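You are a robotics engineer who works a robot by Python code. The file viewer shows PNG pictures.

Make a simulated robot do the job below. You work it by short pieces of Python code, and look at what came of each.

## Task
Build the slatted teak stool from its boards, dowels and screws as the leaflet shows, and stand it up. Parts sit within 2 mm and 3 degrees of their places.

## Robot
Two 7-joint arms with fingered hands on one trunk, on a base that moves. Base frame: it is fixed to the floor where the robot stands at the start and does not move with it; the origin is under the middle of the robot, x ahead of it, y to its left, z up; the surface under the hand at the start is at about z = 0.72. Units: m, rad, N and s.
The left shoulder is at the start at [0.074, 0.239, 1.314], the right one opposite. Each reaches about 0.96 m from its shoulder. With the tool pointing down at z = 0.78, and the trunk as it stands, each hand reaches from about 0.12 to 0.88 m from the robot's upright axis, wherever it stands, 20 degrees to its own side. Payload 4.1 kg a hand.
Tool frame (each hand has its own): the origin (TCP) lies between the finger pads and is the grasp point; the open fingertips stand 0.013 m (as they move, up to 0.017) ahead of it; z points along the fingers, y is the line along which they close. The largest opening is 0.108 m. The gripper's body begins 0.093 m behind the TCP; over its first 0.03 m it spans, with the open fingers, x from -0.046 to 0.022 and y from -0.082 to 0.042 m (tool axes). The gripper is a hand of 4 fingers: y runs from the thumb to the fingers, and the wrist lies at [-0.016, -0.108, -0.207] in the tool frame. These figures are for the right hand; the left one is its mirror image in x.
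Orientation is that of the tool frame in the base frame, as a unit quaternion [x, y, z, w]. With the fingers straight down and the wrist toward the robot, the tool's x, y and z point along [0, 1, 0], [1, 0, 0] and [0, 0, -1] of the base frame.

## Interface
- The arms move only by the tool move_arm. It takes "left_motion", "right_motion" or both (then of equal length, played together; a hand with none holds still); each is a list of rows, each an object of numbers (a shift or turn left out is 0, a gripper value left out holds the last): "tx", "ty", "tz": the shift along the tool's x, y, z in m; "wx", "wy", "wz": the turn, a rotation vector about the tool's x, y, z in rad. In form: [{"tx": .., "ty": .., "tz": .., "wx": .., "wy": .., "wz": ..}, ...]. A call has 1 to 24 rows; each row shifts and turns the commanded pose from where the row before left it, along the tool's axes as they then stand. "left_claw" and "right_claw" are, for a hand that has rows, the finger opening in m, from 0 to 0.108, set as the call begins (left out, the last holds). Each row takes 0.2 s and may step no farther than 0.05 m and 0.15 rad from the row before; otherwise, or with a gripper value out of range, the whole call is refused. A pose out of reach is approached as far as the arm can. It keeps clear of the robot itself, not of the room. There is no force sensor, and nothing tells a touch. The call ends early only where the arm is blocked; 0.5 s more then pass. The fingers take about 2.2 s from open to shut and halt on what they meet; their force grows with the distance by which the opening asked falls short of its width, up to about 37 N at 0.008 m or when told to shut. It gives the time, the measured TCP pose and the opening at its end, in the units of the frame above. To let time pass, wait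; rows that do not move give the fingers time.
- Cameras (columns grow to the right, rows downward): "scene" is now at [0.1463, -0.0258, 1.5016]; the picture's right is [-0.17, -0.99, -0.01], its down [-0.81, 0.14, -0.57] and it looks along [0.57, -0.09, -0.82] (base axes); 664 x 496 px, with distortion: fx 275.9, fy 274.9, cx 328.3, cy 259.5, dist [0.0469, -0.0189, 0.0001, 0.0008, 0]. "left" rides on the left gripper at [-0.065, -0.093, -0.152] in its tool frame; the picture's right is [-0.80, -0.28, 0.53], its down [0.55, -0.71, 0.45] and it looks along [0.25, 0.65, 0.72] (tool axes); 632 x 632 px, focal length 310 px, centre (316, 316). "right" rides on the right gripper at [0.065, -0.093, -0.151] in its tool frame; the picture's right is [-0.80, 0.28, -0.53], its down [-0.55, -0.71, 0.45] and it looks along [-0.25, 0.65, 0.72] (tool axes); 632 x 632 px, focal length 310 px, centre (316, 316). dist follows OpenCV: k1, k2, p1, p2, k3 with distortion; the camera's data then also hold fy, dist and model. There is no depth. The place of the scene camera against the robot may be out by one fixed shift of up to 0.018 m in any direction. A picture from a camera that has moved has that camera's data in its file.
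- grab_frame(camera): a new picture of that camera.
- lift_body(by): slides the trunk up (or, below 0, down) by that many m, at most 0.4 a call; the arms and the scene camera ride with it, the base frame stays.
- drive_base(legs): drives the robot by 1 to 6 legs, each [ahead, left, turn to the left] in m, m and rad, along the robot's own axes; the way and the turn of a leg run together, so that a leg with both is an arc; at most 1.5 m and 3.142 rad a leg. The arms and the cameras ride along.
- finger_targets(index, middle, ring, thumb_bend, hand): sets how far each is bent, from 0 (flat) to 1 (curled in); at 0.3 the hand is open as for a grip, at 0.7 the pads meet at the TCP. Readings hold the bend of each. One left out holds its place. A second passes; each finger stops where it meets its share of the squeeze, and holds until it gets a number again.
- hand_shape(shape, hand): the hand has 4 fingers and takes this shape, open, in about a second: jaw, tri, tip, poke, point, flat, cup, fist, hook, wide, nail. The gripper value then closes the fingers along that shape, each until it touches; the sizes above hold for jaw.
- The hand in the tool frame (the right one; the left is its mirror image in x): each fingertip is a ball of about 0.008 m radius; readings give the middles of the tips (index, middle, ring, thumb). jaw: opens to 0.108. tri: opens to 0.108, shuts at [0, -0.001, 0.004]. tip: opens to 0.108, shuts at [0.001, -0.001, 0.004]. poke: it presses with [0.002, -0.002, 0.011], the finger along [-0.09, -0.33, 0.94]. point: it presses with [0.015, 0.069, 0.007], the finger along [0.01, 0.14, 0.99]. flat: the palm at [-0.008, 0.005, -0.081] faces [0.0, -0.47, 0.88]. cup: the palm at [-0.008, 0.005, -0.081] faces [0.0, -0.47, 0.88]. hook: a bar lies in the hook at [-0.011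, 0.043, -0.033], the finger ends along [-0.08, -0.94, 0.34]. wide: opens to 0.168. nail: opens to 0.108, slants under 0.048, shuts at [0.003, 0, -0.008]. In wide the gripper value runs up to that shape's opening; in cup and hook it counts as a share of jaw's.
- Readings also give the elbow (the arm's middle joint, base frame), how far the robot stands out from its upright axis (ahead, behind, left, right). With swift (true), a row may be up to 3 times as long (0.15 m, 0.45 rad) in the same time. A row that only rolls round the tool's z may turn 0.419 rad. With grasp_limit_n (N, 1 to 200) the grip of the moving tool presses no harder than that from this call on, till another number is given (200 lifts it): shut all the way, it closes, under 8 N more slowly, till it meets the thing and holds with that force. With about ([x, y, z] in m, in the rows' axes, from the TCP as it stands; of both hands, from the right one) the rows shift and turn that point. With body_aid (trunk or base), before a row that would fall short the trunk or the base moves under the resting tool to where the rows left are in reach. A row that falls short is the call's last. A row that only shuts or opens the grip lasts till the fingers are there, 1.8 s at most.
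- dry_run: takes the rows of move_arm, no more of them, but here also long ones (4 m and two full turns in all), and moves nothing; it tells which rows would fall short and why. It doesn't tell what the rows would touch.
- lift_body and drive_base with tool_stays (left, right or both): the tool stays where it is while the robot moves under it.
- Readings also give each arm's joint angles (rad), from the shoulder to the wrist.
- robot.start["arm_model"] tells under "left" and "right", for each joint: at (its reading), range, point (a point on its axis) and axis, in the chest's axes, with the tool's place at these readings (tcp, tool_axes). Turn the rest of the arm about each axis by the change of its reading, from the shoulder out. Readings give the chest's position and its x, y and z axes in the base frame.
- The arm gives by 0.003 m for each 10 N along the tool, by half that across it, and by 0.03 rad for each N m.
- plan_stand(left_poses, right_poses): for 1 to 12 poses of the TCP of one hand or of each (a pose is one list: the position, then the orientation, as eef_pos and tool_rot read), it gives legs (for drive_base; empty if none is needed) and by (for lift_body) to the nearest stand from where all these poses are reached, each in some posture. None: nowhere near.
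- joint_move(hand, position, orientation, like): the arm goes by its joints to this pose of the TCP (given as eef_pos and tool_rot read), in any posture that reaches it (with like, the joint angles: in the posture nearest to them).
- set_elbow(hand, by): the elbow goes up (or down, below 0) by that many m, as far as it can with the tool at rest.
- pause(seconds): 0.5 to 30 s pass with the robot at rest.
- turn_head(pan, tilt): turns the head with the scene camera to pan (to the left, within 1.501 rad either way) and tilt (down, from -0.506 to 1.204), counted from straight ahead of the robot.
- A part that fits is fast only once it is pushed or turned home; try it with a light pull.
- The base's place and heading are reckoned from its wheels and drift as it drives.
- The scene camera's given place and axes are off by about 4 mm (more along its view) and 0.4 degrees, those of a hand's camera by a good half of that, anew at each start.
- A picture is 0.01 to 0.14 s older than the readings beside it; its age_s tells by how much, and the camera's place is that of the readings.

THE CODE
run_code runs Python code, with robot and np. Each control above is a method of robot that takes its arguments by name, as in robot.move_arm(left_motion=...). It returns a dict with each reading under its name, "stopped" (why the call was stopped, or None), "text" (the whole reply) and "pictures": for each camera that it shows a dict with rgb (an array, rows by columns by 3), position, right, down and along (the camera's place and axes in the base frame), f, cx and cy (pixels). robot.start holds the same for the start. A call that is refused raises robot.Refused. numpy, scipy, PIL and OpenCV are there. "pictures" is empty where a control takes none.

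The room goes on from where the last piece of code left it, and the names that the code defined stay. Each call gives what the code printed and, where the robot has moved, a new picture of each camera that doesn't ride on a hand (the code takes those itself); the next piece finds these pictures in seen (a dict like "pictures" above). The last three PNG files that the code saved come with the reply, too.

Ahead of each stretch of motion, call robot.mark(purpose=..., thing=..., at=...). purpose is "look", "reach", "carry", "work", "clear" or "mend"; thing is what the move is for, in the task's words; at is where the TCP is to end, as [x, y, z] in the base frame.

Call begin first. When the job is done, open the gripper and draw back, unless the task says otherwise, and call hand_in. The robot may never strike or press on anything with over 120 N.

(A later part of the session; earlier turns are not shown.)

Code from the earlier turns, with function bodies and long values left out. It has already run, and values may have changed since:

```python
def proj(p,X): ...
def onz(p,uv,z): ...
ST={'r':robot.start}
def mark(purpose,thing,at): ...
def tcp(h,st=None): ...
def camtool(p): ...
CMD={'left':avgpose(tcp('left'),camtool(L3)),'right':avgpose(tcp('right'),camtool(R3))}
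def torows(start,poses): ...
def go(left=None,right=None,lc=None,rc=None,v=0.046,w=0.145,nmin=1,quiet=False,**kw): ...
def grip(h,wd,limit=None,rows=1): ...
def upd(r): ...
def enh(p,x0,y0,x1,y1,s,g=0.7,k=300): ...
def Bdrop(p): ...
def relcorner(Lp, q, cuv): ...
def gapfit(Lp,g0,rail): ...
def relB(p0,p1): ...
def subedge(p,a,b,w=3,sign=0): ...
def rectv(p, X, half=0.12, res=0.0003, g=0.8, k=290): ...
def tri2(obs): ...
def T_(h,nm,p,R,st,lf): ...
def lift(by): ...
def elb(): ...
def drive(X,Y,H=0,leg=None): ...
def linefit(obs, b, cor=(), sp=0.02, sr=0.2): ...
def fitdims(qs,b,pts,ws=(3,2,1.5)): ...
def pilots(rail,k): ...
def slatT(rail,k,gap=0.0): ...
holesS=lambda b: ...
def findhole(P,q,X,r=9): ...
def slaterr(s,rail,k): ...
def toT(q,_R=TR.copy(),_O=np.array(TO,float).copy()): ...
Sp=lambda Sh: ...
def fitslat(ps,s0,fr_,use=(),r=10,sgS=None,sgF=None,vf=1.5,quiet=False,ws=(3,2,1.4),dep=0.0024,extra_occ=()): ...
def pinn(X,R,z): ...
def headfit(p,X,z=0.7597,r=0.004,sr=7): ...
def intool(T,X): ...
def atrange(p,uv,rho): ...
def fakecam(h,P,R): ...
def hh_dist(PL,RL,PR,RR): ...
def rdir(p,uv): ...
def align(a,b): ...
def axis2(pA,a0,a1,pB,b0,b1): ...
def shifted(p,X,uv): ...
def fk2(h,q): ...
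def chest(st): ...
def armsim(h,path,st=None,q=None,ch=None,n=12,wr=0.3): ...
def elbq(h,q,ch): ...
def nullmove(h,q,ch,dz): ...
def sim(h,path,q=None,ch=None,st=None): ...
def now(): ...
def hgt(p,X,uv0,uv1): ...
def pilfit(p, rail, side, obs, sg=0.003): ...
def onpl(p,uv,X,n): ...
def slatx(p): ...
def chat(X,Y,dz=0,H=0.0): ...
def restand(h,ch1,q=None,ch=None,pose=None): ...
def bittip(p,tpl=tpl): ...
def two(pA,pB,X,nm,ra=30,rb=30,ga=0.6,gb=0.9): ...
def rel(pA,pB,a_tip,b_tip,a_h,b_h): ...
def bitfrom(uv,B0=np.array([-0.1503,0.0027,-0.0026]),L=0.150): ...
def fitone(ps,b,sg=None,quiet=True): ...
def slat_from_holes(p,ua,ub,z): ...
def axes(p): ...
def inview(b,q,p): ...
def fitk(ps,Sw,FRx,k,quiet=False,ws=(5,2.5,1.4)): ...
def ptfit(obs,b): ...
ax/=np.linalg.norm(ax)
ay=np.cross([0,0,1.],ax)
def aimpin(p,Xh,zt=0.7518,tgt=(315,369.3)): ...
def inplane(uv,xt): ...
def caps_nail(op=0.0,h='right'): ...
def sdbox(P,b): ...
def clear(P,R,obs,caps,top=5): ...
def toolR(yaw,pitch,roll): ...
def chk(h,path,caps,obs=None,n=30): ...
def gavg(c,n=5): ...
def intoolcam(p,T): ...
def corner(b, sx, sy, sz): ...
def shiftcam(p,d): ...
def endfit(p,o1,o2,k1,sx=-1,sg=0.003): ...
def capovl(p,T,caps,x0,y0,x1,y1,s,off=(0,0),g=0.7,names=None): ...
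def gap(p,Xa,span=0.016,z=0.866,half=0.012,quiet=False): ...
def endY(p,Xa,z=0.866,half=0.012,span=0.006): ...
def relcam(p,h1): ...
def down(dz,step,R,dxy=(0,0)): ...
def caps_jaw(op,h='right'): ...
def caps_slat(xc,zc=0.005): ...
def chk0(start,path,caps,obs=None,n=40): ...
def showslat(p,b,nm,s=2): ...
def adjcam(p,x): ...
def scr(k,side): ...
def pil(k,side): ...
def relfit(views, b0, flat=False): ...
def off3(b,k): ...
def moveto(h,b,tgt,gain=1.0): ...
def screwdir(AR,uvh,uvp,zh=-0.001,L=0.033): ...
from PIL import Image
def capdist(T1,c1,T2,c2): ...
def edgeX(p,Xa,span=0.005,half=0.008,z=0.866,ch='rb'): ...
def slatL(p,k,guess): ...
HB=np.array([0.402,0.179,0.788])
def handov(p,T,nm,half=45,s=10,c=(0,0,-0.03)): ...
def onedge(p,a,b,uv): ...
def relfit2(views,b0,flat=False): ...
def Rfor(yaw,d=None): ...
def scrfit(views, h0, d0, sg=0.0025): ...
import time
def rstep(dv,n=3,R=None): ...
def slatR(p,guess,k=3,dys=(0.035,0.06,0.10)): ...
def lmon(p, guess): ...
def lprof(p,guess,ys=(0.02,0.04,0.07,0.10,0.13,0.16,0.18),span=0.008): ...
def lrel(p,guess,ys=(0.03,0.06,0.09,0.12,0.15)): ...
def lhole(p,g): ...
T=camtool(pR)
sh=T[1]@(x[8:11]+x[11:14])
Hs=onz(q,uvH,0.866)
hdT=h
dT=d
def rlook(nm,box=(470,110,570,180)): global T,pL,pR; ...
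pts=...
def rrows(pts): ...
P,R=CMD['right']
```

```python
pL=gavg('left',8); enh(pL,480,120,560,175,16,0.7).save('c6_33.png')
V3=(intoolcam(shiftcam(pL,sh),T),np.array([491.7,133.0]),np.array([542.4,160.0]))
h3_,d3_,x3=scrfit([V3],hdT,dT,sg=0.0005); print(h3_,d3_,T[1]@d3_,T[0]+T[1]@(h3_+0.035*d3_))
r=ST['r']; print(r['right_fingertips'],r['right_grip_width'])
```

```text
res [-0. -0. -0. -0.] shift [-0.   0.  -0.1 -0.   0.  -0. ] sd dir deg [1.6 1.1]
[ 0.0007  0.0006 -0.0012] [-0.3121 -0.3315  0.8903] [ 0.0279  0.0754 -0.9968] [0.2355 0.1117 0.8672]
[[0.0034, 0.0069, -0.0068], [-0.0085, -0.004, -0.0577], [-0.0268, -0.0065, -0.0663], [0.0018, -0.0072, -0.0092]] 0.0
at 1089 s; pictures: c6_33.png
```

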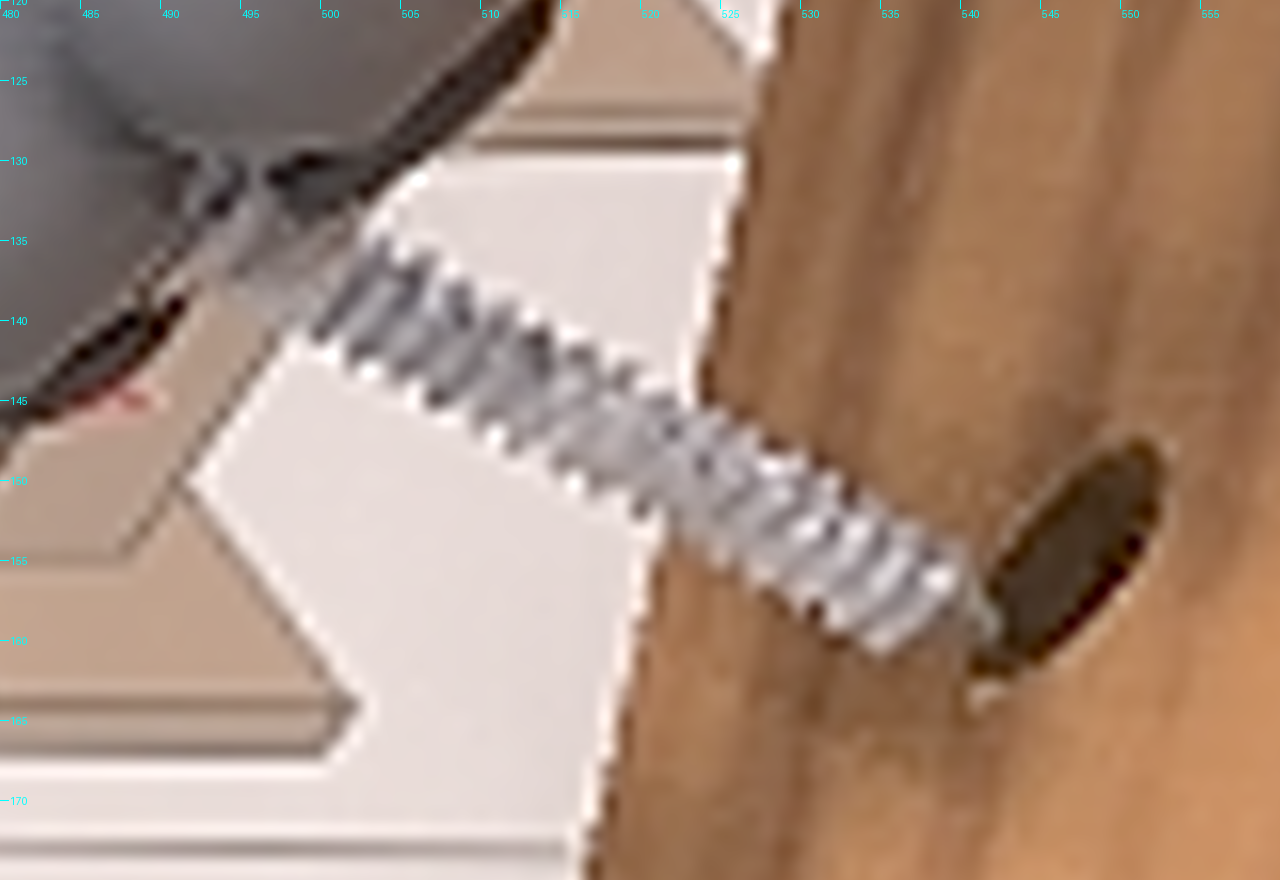

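```python
pR=gavg('right',5); T=camtool(pR)
h3,uv3,s=headfit(pR,scr(2,'L'),z=0.866,sr=14); print(h3,uv3,s)
print('hole by right cam',h3+0.0676*ax-0.0002*ay,'minus offset',h3+0.0676*ax-[0.0016,0.0007,0],'head model',T[0]+T[1]@h3_)
slatL(pR,3,0.009)
Image.fromarray(pR['rgb']).resize((1264,1264),Image.LANCZOS).save('c6_34.png')
```

```text
[0.1692 0.11   0.866 ] [243.2686 512.3907] 0.24922164
hole by right cam [0.2368 0.112  0.8658] minus offset [0.2352 0.1115 0.8658] head model [0.2346 0.109  0.9021]
w2 47.5 w3 47.75 front-front 9.79 back-back 10.03 endY 0.2 -0.1
at 1089 s; pictures: c6_34.png
```

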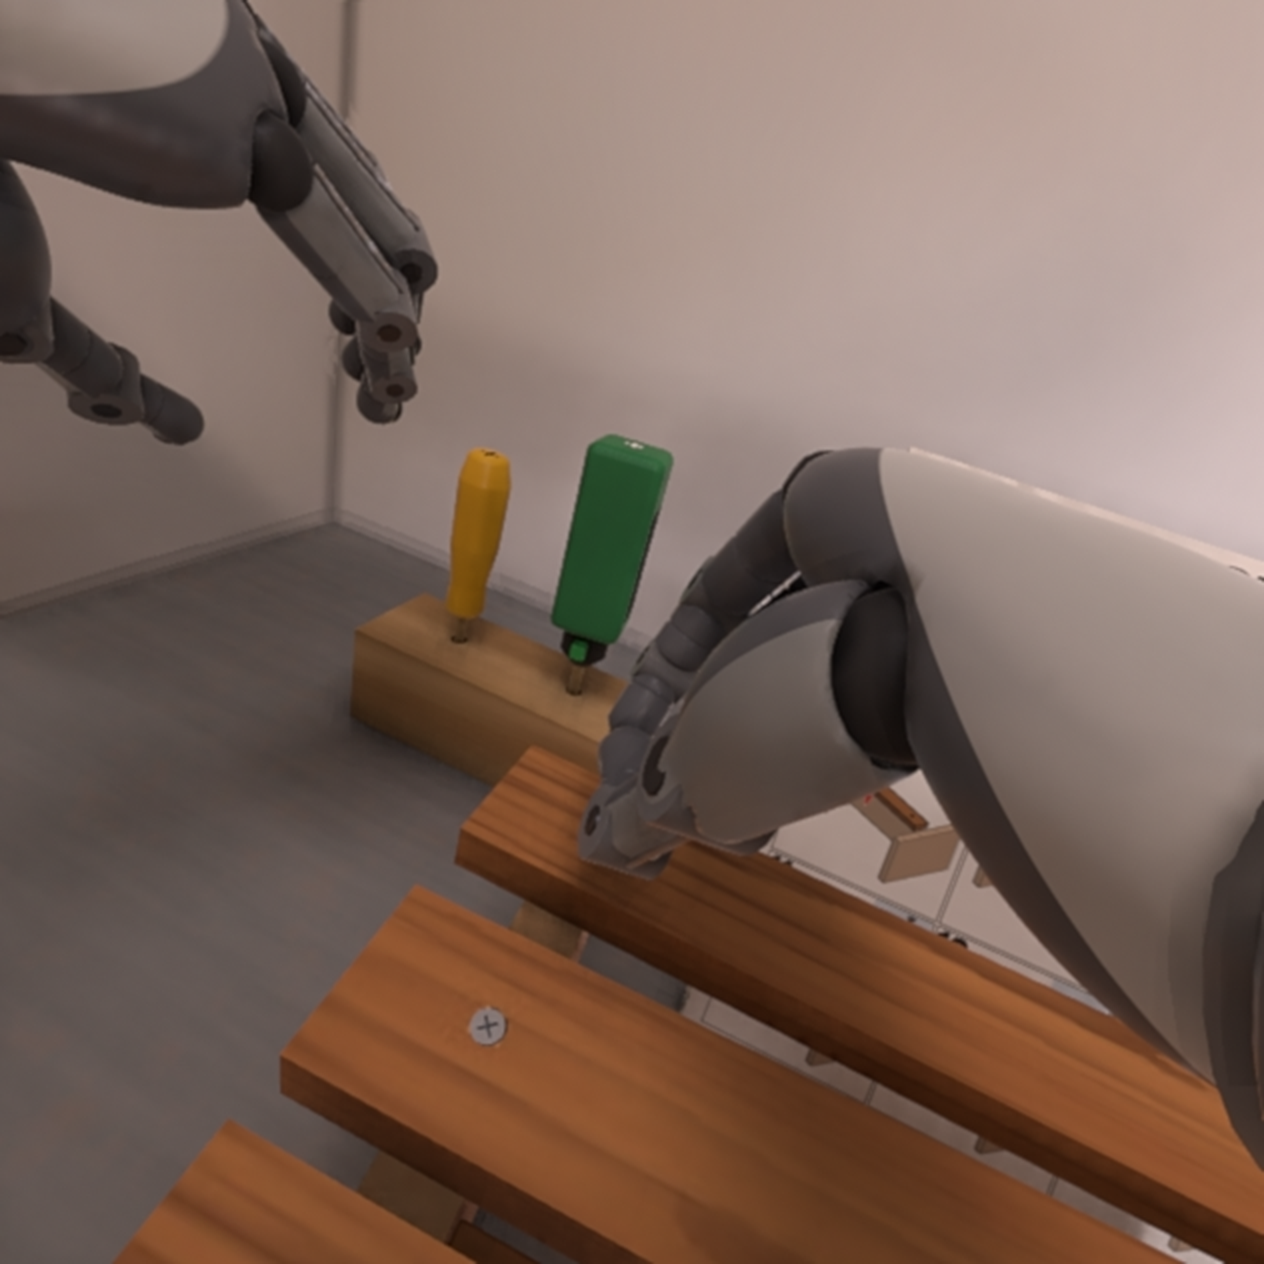

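```python
dw=np.array([0.038,0.068,-1]); dw/=np.linalg.norm(dw); dT=T[1].T@dw; hdT=h3_; ptT=hdT+0.035*dT
Q=align(dw,np.array([0,0,-1.])); Rn=Q@CMD['right'][1]
Pn=CMD['right'][0]+(Hs+[-0.0003,0.0003,0.002]-(Q@T[1])@ptT-T[0]); print(Pn-CMD['right'][0])
mark('mend','screw',Pn)
go(right=[(Pn,Rn)],nmin=3); rlook('c6_35.png',(480,120,565,175))
```

```text
[-0.0007  0.0002  0.0009]
rows 3 t 1090.2
right tcp [0.2347 0.1099 0.9009] off(mm) [-3.5  0.   0.1] rot(mrad) [ 7. -2.  2.] grip 0.0 q [ 0.81 -0.04 -1.7   1.44 -0.32 -1.25  2.08]
T [0.2345 0.1101 0.9009] pt [0.2348 0.1106 0.8674]
pred [490.5997 134.159 ] [543.3845 156.9091]
at 1090 s; pictures: scene, c6_35.png
```

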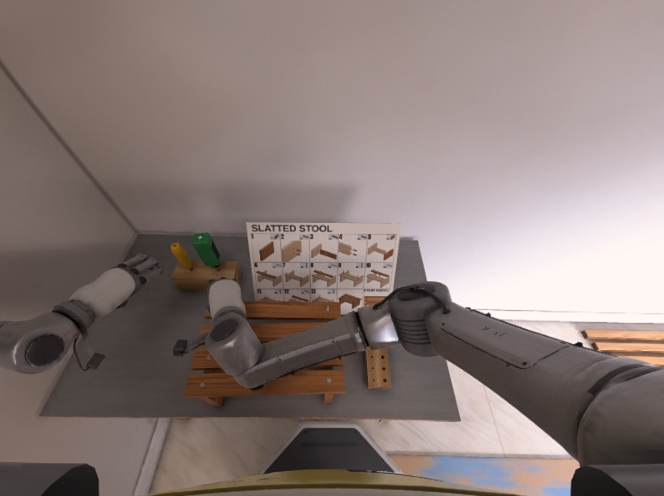

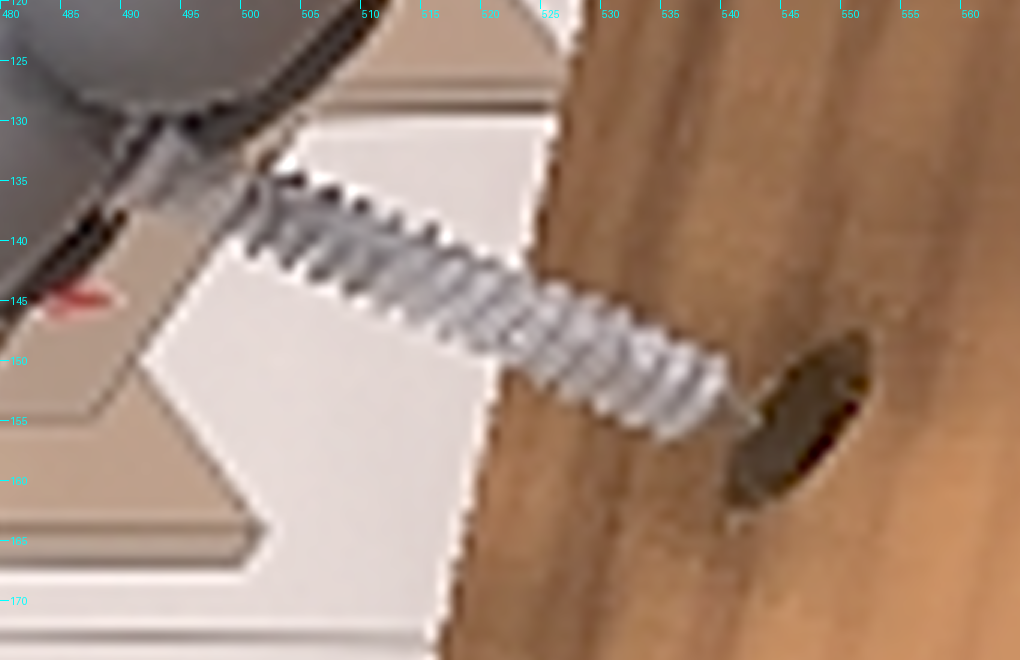

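```python
P,R=CMD['right']; mark('work','screw',P+[0,0,-0.003])
rrows([(P+[-0.0004,-0.0004,-0.001],R),(P+[-0.0004,-0.0004,-0.002],R),(P+[-0.0004,-0.0004,-0.003],R)]); rlook('c6_36.png',(480,120,565,175))
```

```text
None lag [-3.5 -1.   0.4]
T [0.2341 0.1088 0.8976] pt [0.2344 0.1092 0.8641]
pred [496.8314 134.3473] [549.4714 156.9252]
at 1091 s; pictures: scene, c6_36.png
```

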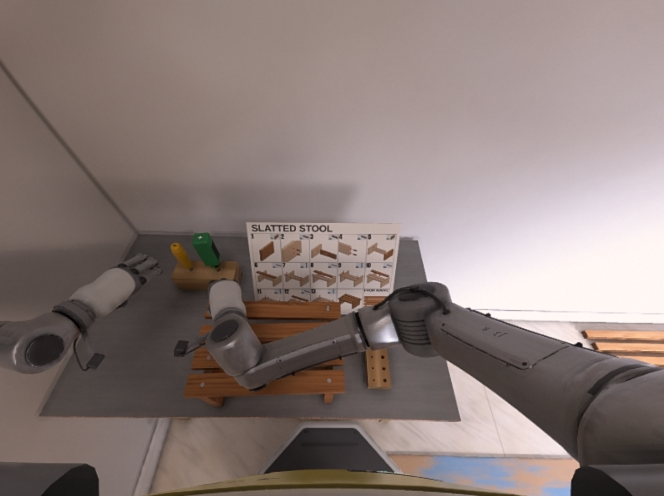

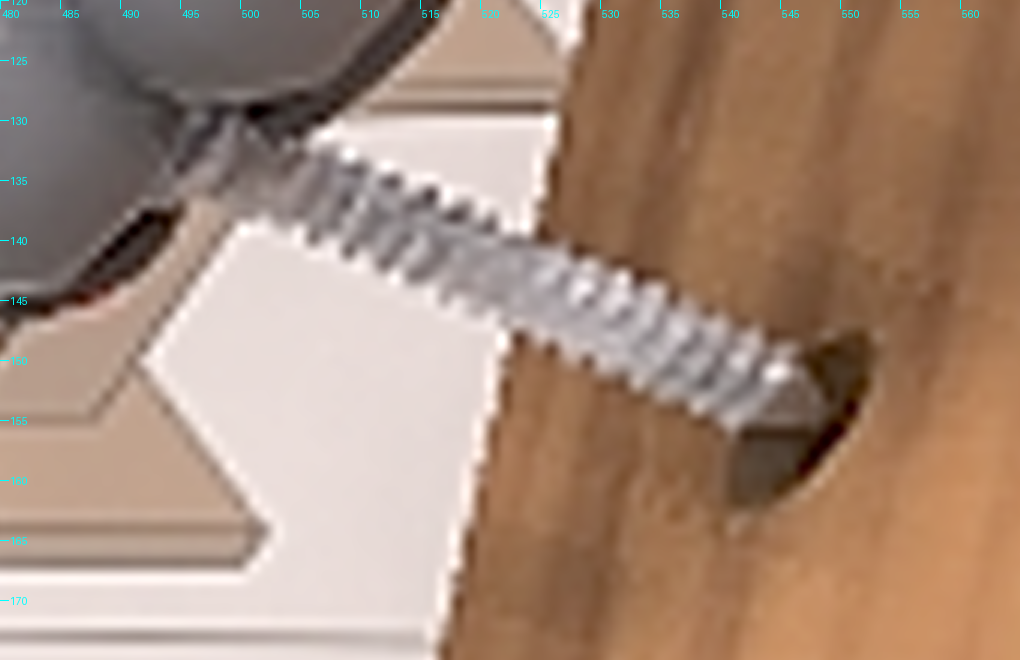

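```python
P,R=CMD['right']
rrows([(P+[0,0.0001,-0.0012],R),(P+[0,0.0001,-0.0024],R),(P+[0,0.0001,-0.0035],R)]); rlook('c6_37.png',(480,120,565,175))
```

```text
None lag [-3.8 -1.   1. ]
T [0.2338 0.1093 0.8957] pt [0.2341 0.1098 0.8622]
pred [499.8769 136.0513] [552.4268 158.7093]
at 1092 s; pictures: scene, c6_37.png
```

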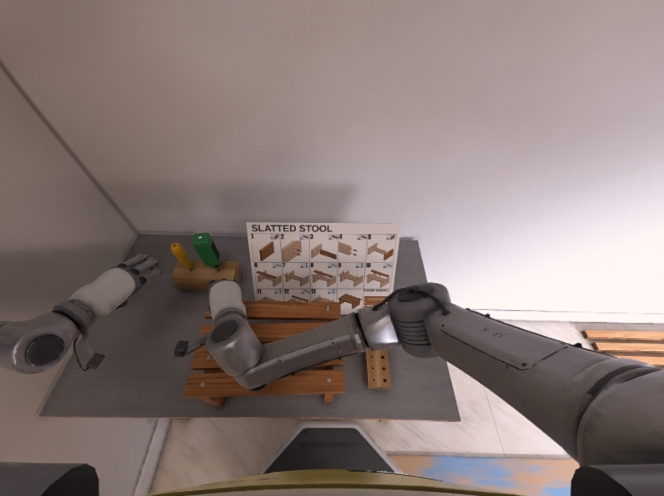

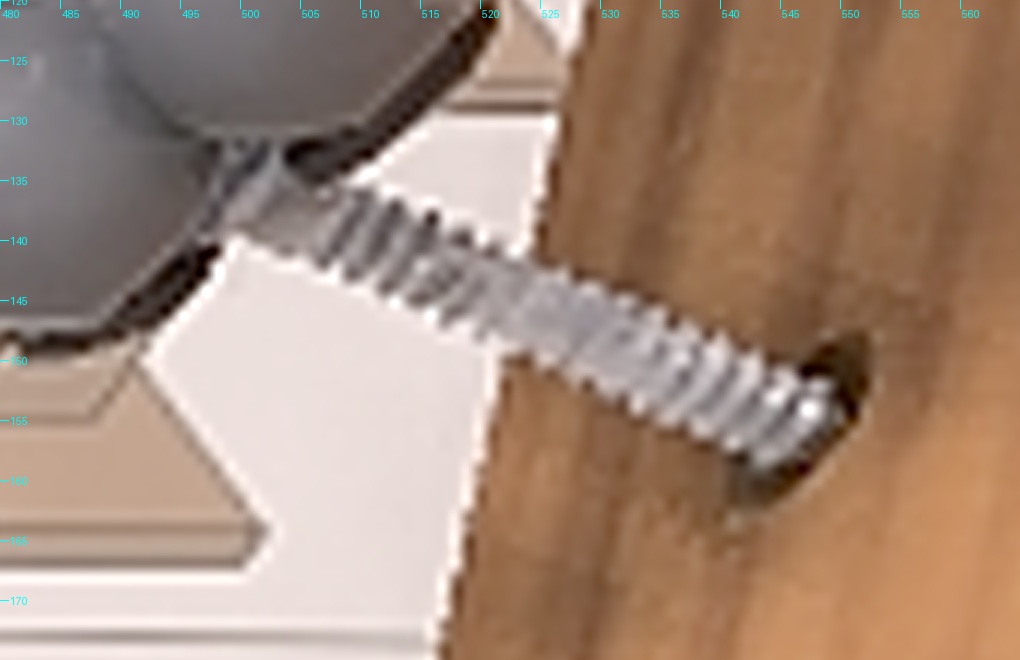

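```python
P,R=CMD['right']
rrows([(P+[0,0,-0.001*(i+1)],R) for i in range(4)]); rlook('c6_38.png',(480,120,565,175))
```

```text
None lag [-3.5 -1.3  1.5]
T [0.2338 0.1079 0.8915] pt [0.2342 0.1083 0.858 ]
pred [506.8017 136.5857] [558.9879 159.1382]
at 1093 s; pictures: scene, c6_38.png
```

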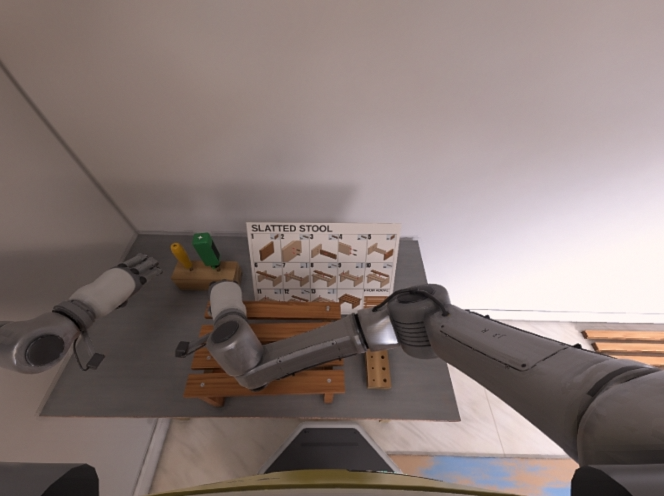

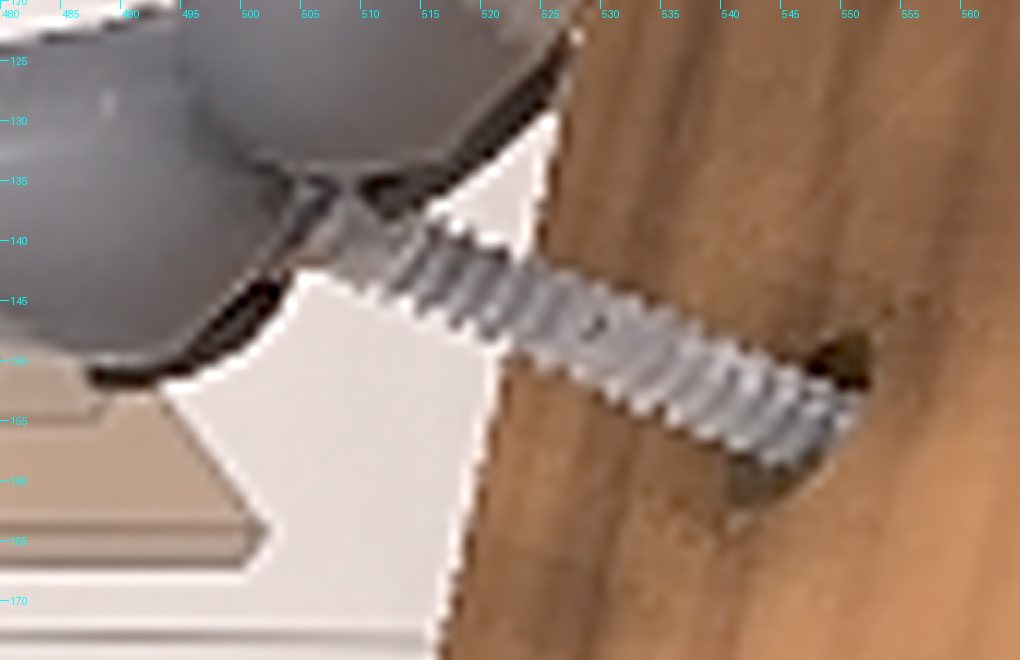

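```python
pL1=gavg('left',5)
def lL(p,g):
    ys=np.array([0.02,0.01,-0.03,-0.05,-0.07,-0.09]); a=np.array([g*(1+y/0.2792)*1000+edgeX(p,scr(3,'L')+y*ay+(g*(1+y/0.2792)+0.023)*ax,span=0.005,half=0.005) for y in ys]); return a/(1+ys/0.2792),a
L0=lL(pL1,0.0105)[1]; print(L0)
def lmv(p,g):
    ys=np.array([0.02,0.01,-0.03,-0.05,-0.07,-0.09]); m=(L0-lL(p,g)[1])/(1+ys/0.2792); print('moved at hole',np.round(m,2))
P,R=CMD['right']
pts=[(P+[0,0.0003,-0.0055*(i+1)/3],R) for i in range(3)]; P2=pts[-1][0]
dv=-0.0095*ax; dv[2]=0
pts+=[(P2+dv*t,R) for t in (0.1,0.3,0.5,0.7,0.9,1.0)]
mark('work','slat',pts[-1][0]); rrows(pts); rlook('c6_39.png',(500,105,585,175)); lmv(pL,0.004); slatL(pR,3,0.003)
```

```text
[11.9021 11.5761  5.1218  9.8196  3.5675  5.0153]
None lag [-3.9  0.2  0. ]
T [0.2248 0.1098 0.885 ] pt [0.2251 0.1102 0.8515]
pred [529.1049 132.7764] [583.36   156.4768]
moved at hole [ 6.97  6.89  1.29 11.13  6.03  3.18]
w2 47.1 w3 47.4 front-front 2.55 back-back 2.85 endY -0.1 -0.2
at 1095 s; pictures: scene, c6_39.png
```

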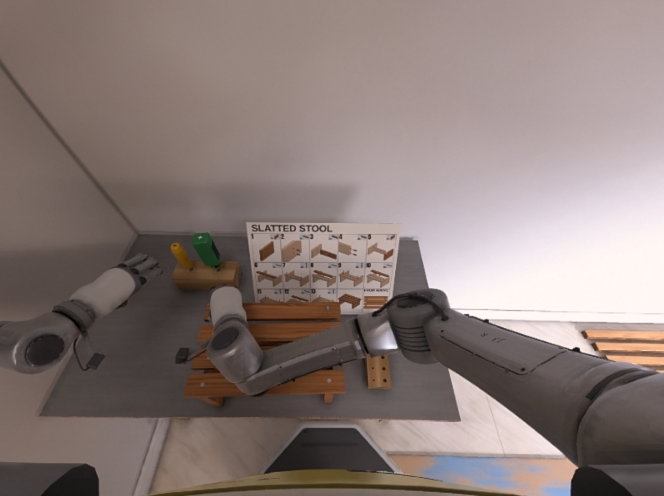

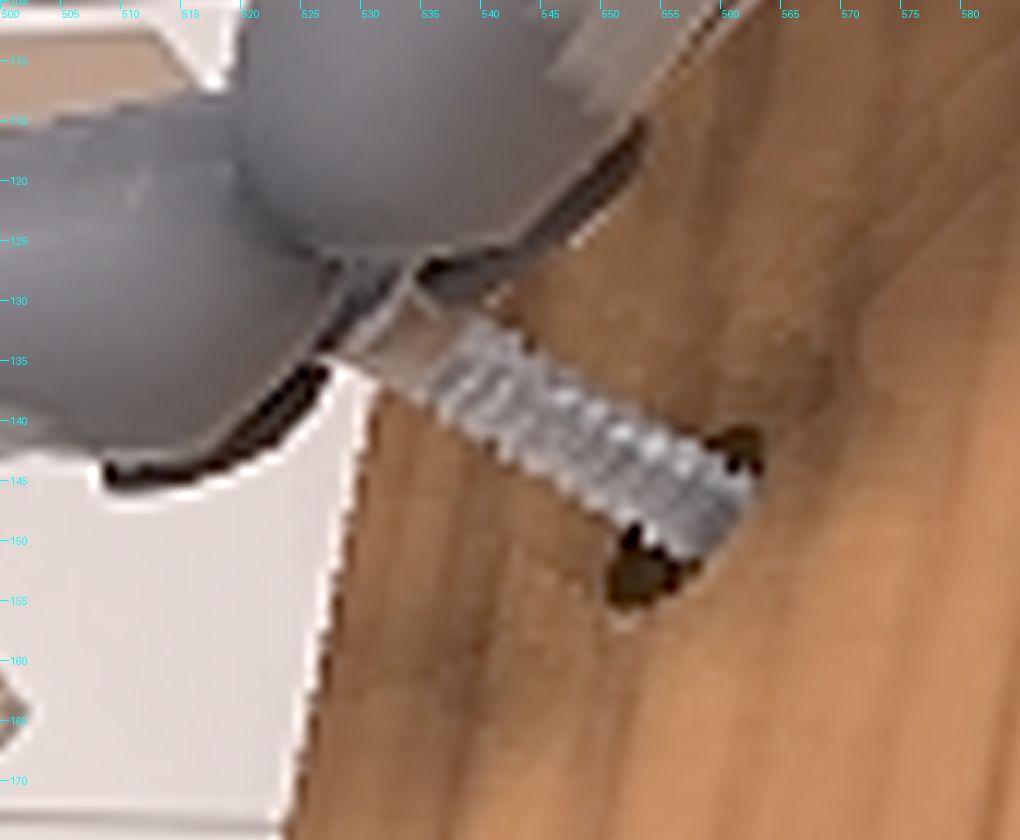

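```python
dv=-0.0021*ax; dv[2]=0
P,R=CMD['right']; rrows([(P+dv*t,R) for t in (0.35,0.7,1.0)]); rlook('c6_40.png',(500,105,585,175)); lmv(pL,0.0015); slatL(pR,3,0.0005)
```

```text
None lag [-4.  -1.7  1.3]
T [0.2221 0.1087 0.886 ] pt [0.2224 0.1091 0.8524]
pred [532.1102 126.9709] [587.0835 151.2014]
moved at hole [8.81 8.76 3.17 6.56 2.06 5.02]
w2 47.3 w3 47.8 front-front 0.74 back-back 1.23 endY 0.1 0.0
at 1096 s; pictures: scene, c6_40.png
```

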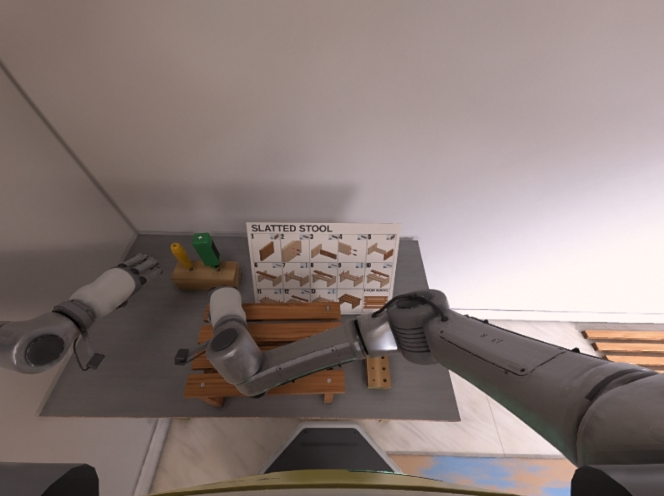

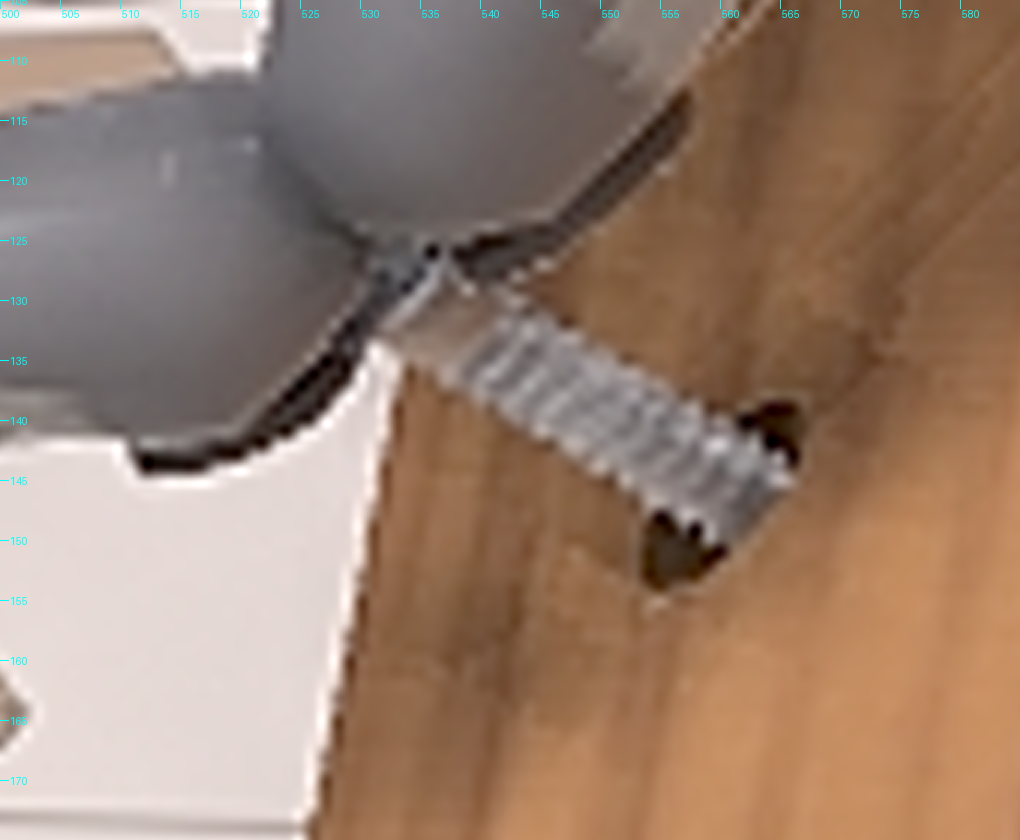

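```python
dv=-0.0008*ax; dv[2]=0
P,R=CMD['right']; rrows([(P+dv*t,R) for t in (0.5,1.0)]); rlook('c6_41.png',(500,105,585,175)); lmv(pL,0.0008); slatL(pR,3,0.0)
```

```text
None lag [-4.5 -0.2  2.8]
T [0.2213 0.1092 0.8868] pt [0.2216 0.1097 0.8533]
pred [531.9271 125.8207] [587.3104 150.2281]
moved at hole [10.03 10.04  4.43 16.03  4.96  6.38]
w2 47.7 w3 47.9 front-front -1.01 back-back -0.81 endY 0.2 0.1
at 1097 s; pictures: scene, c6_41.png
```

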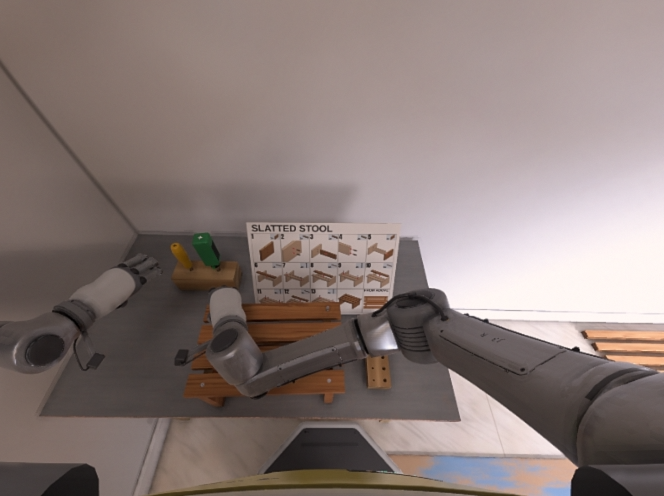

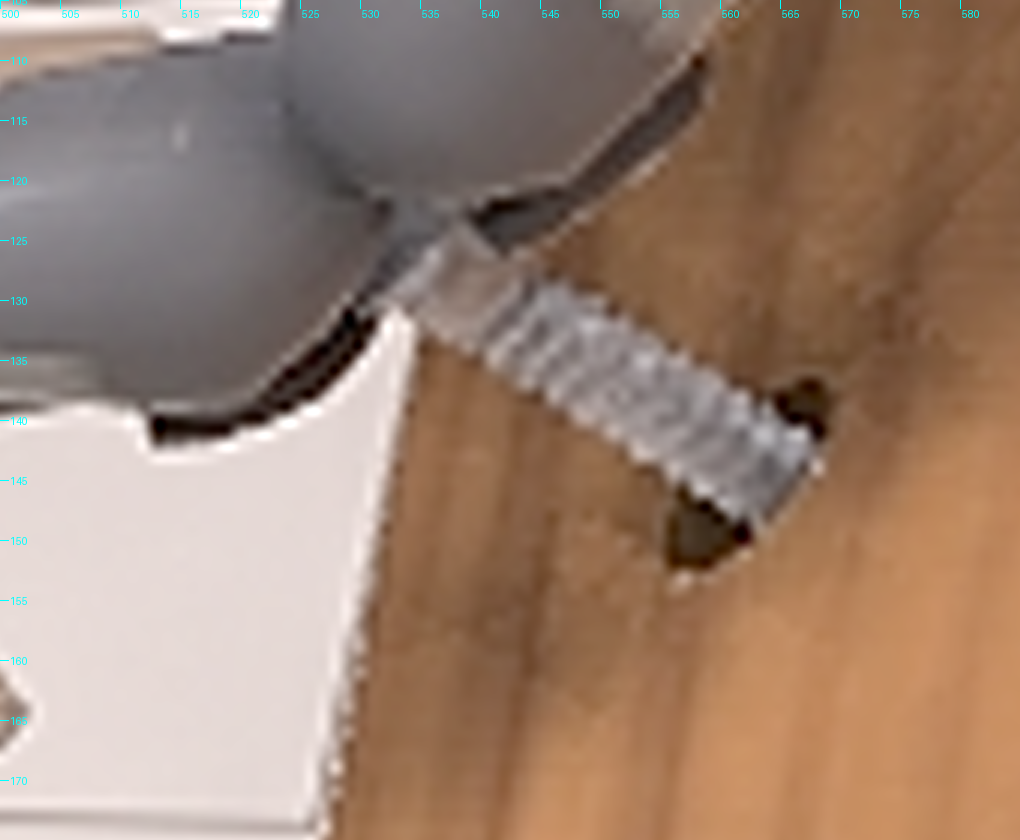

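```python
P,R=CMD['right']
pts=[(P+0.0005*ax+[0,0,-0.001],R),(P+0.001*ax+[0,0,-0.002],R),(P+0.0016*ax+[0,0,-0.003],R),(P+0.0022*ax+[0,0,-0.004],R),(P+0.0024*ax+[0,0,-0.0048],R)]
mark('work','screw',pts[-1][0]); rrows(pts); rlook('c6_42.png',(500,105,585,175)); lmv(pL,0.0008); slatL(pR,3,0.0)
```

```text
None lag [-5.  -0.9  1.4]
T [0.2232 0.1086 0.8819] pt [0.2236 0.109  0.8484]
pred [536.6624 130.6019] [591.1226 154.4522]
moved at hole [10.54 10.52  4.94 15.43  4.83  7.27]
w2 47.6 w3 47.8 front-front -1.27 back-back -1.08 endY 0.0 0.0
at 1098 s; pictures: scene, c6_42.png
```

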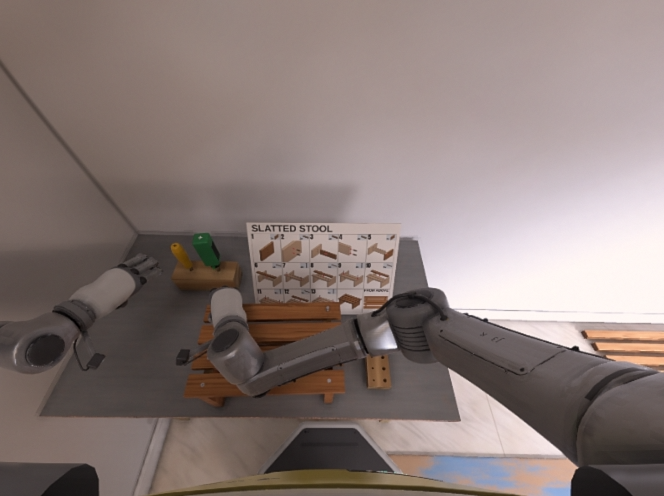

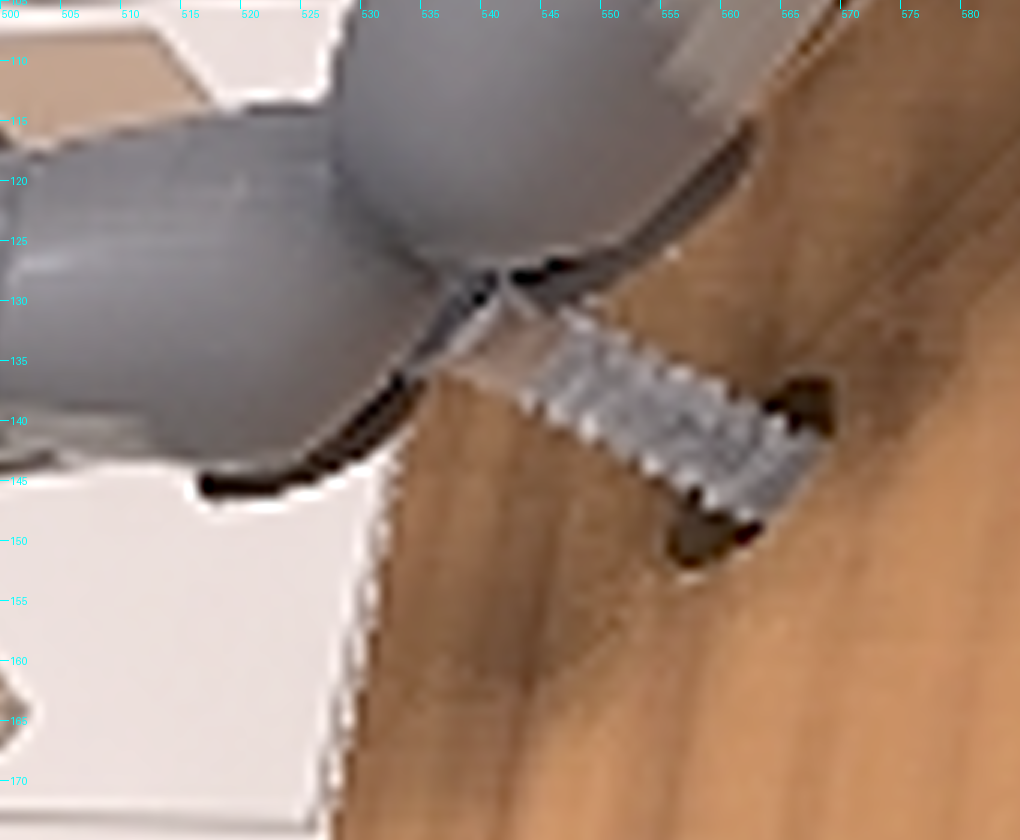

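```python
Hc=onz(pL,np.array([562.7,144.4]),0.866); print(Hc,hgt(pL,Hc,np.array([562.7,144.4]),np.array([537.3,131.0])))
rstep([0.0007,0.0003,-0.001],2)
mark('clear','screw',CMD['right'][0]+[0,0,0.03])
grip('right',0.018)
P,R=CMD['right']
go(right=[(P+[0,0,0.012],R),(P+[0,-0.004,0.033],R)],v=0.015)
time.sleep(0.4); pL=gavg('left',5); pR=gavg('right',4)
enh(pL,510,110,590,175,14,0.7).save('c6_43.png'); lmv(pL,0.0008); slatL(pR,3,0.0)
```

```text
[0.2239 0.1092 0.866 ] [-0.0008 -0.0007  0.017 ]
rows 2 t 1098.9
right tcp [0.2243 0.1068 0.8805] off(mm) [-4.1 -3.1  1.5] rot(mrad) [ 5. -4.  2.] grip 0.0 q [ 0.78 -0.05 -1.74  1.4  -0.35 -1.23  2.12]
right grip 0.0193 bend [0.71, 0.93, 0.95, 0.3] tips [[0.0011, 0.0168, -0.0076], [-0.0086, -0.005, -0.0514], [-0.0263, -0.0086, -0.0597], [0.0018, -0.0178, -0.0087]]
rows 3 t 1101.1
right tcp [0.2243 0.105  0.9125] off(mm) [-4.2 -0.9  0.5] rot(mrad) [ 7. -4.  2.] grip 0.0193 q [ 0.81 -0.03 -1.7   1.5  -0.32 -1.3   2.07]
moved at hole [10.4  10.38  7.35 11.41  4.29  7.12]
w2 47.25 w3 47.65 front-front -0.76 back-back -0.37 endY 0.1 -0.2
at 1101 s; pictures: scene, c6_43.png
```

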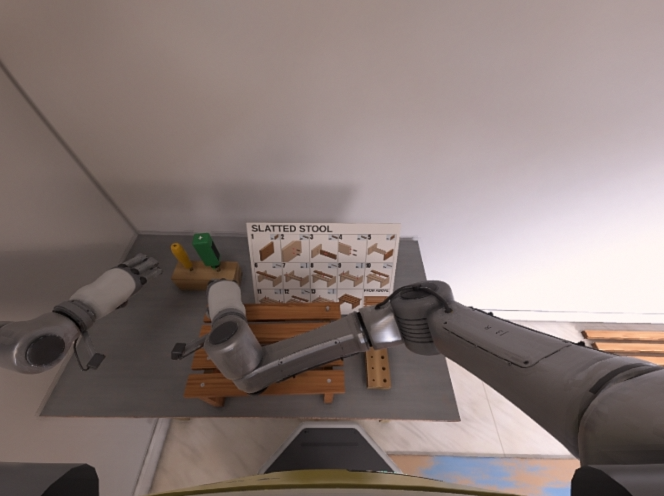

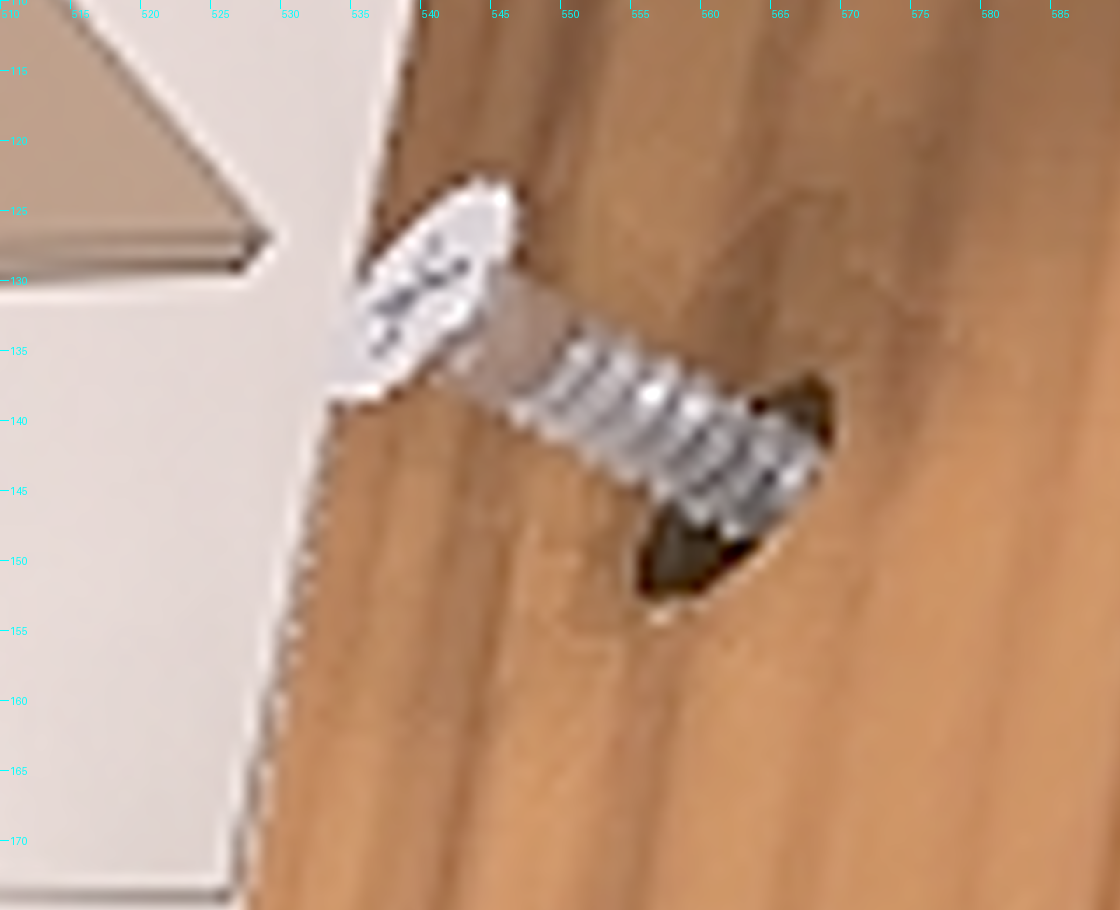

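```python
Hc=onz(pL,np.array([562.5,144.8]),0.866); print(Hc,hgt(pL,Hc,np.array([562.5,144.8]),np.array([539.8,130.7])))
W=Image.new('RGB',(1500,900))
uA=proj(pL,np.array([0.402,0.179,0.87])); uB=proj(pR,np.array([0.402,0.179,0.87])); print(uA,uB)
W.paste(enh(pL,315,245,485,345,5,0.7),(0,0)); W.paste(enh(pR,250,220,360,390,5,0.7),(900,0)); W.save('c6_44.png')
print(proj(pL,HB),proj(pR,HB))
```

```text
[0.2242 0.1092 0.866 ] [-0.0013 -0.0012  0.016 ]
[396.1346 305.3667] [295.6554 289.6753]
[463.8586 327.9597] [278.6674 342.5116]
at 1101 s; pictures: c6_44.png
```

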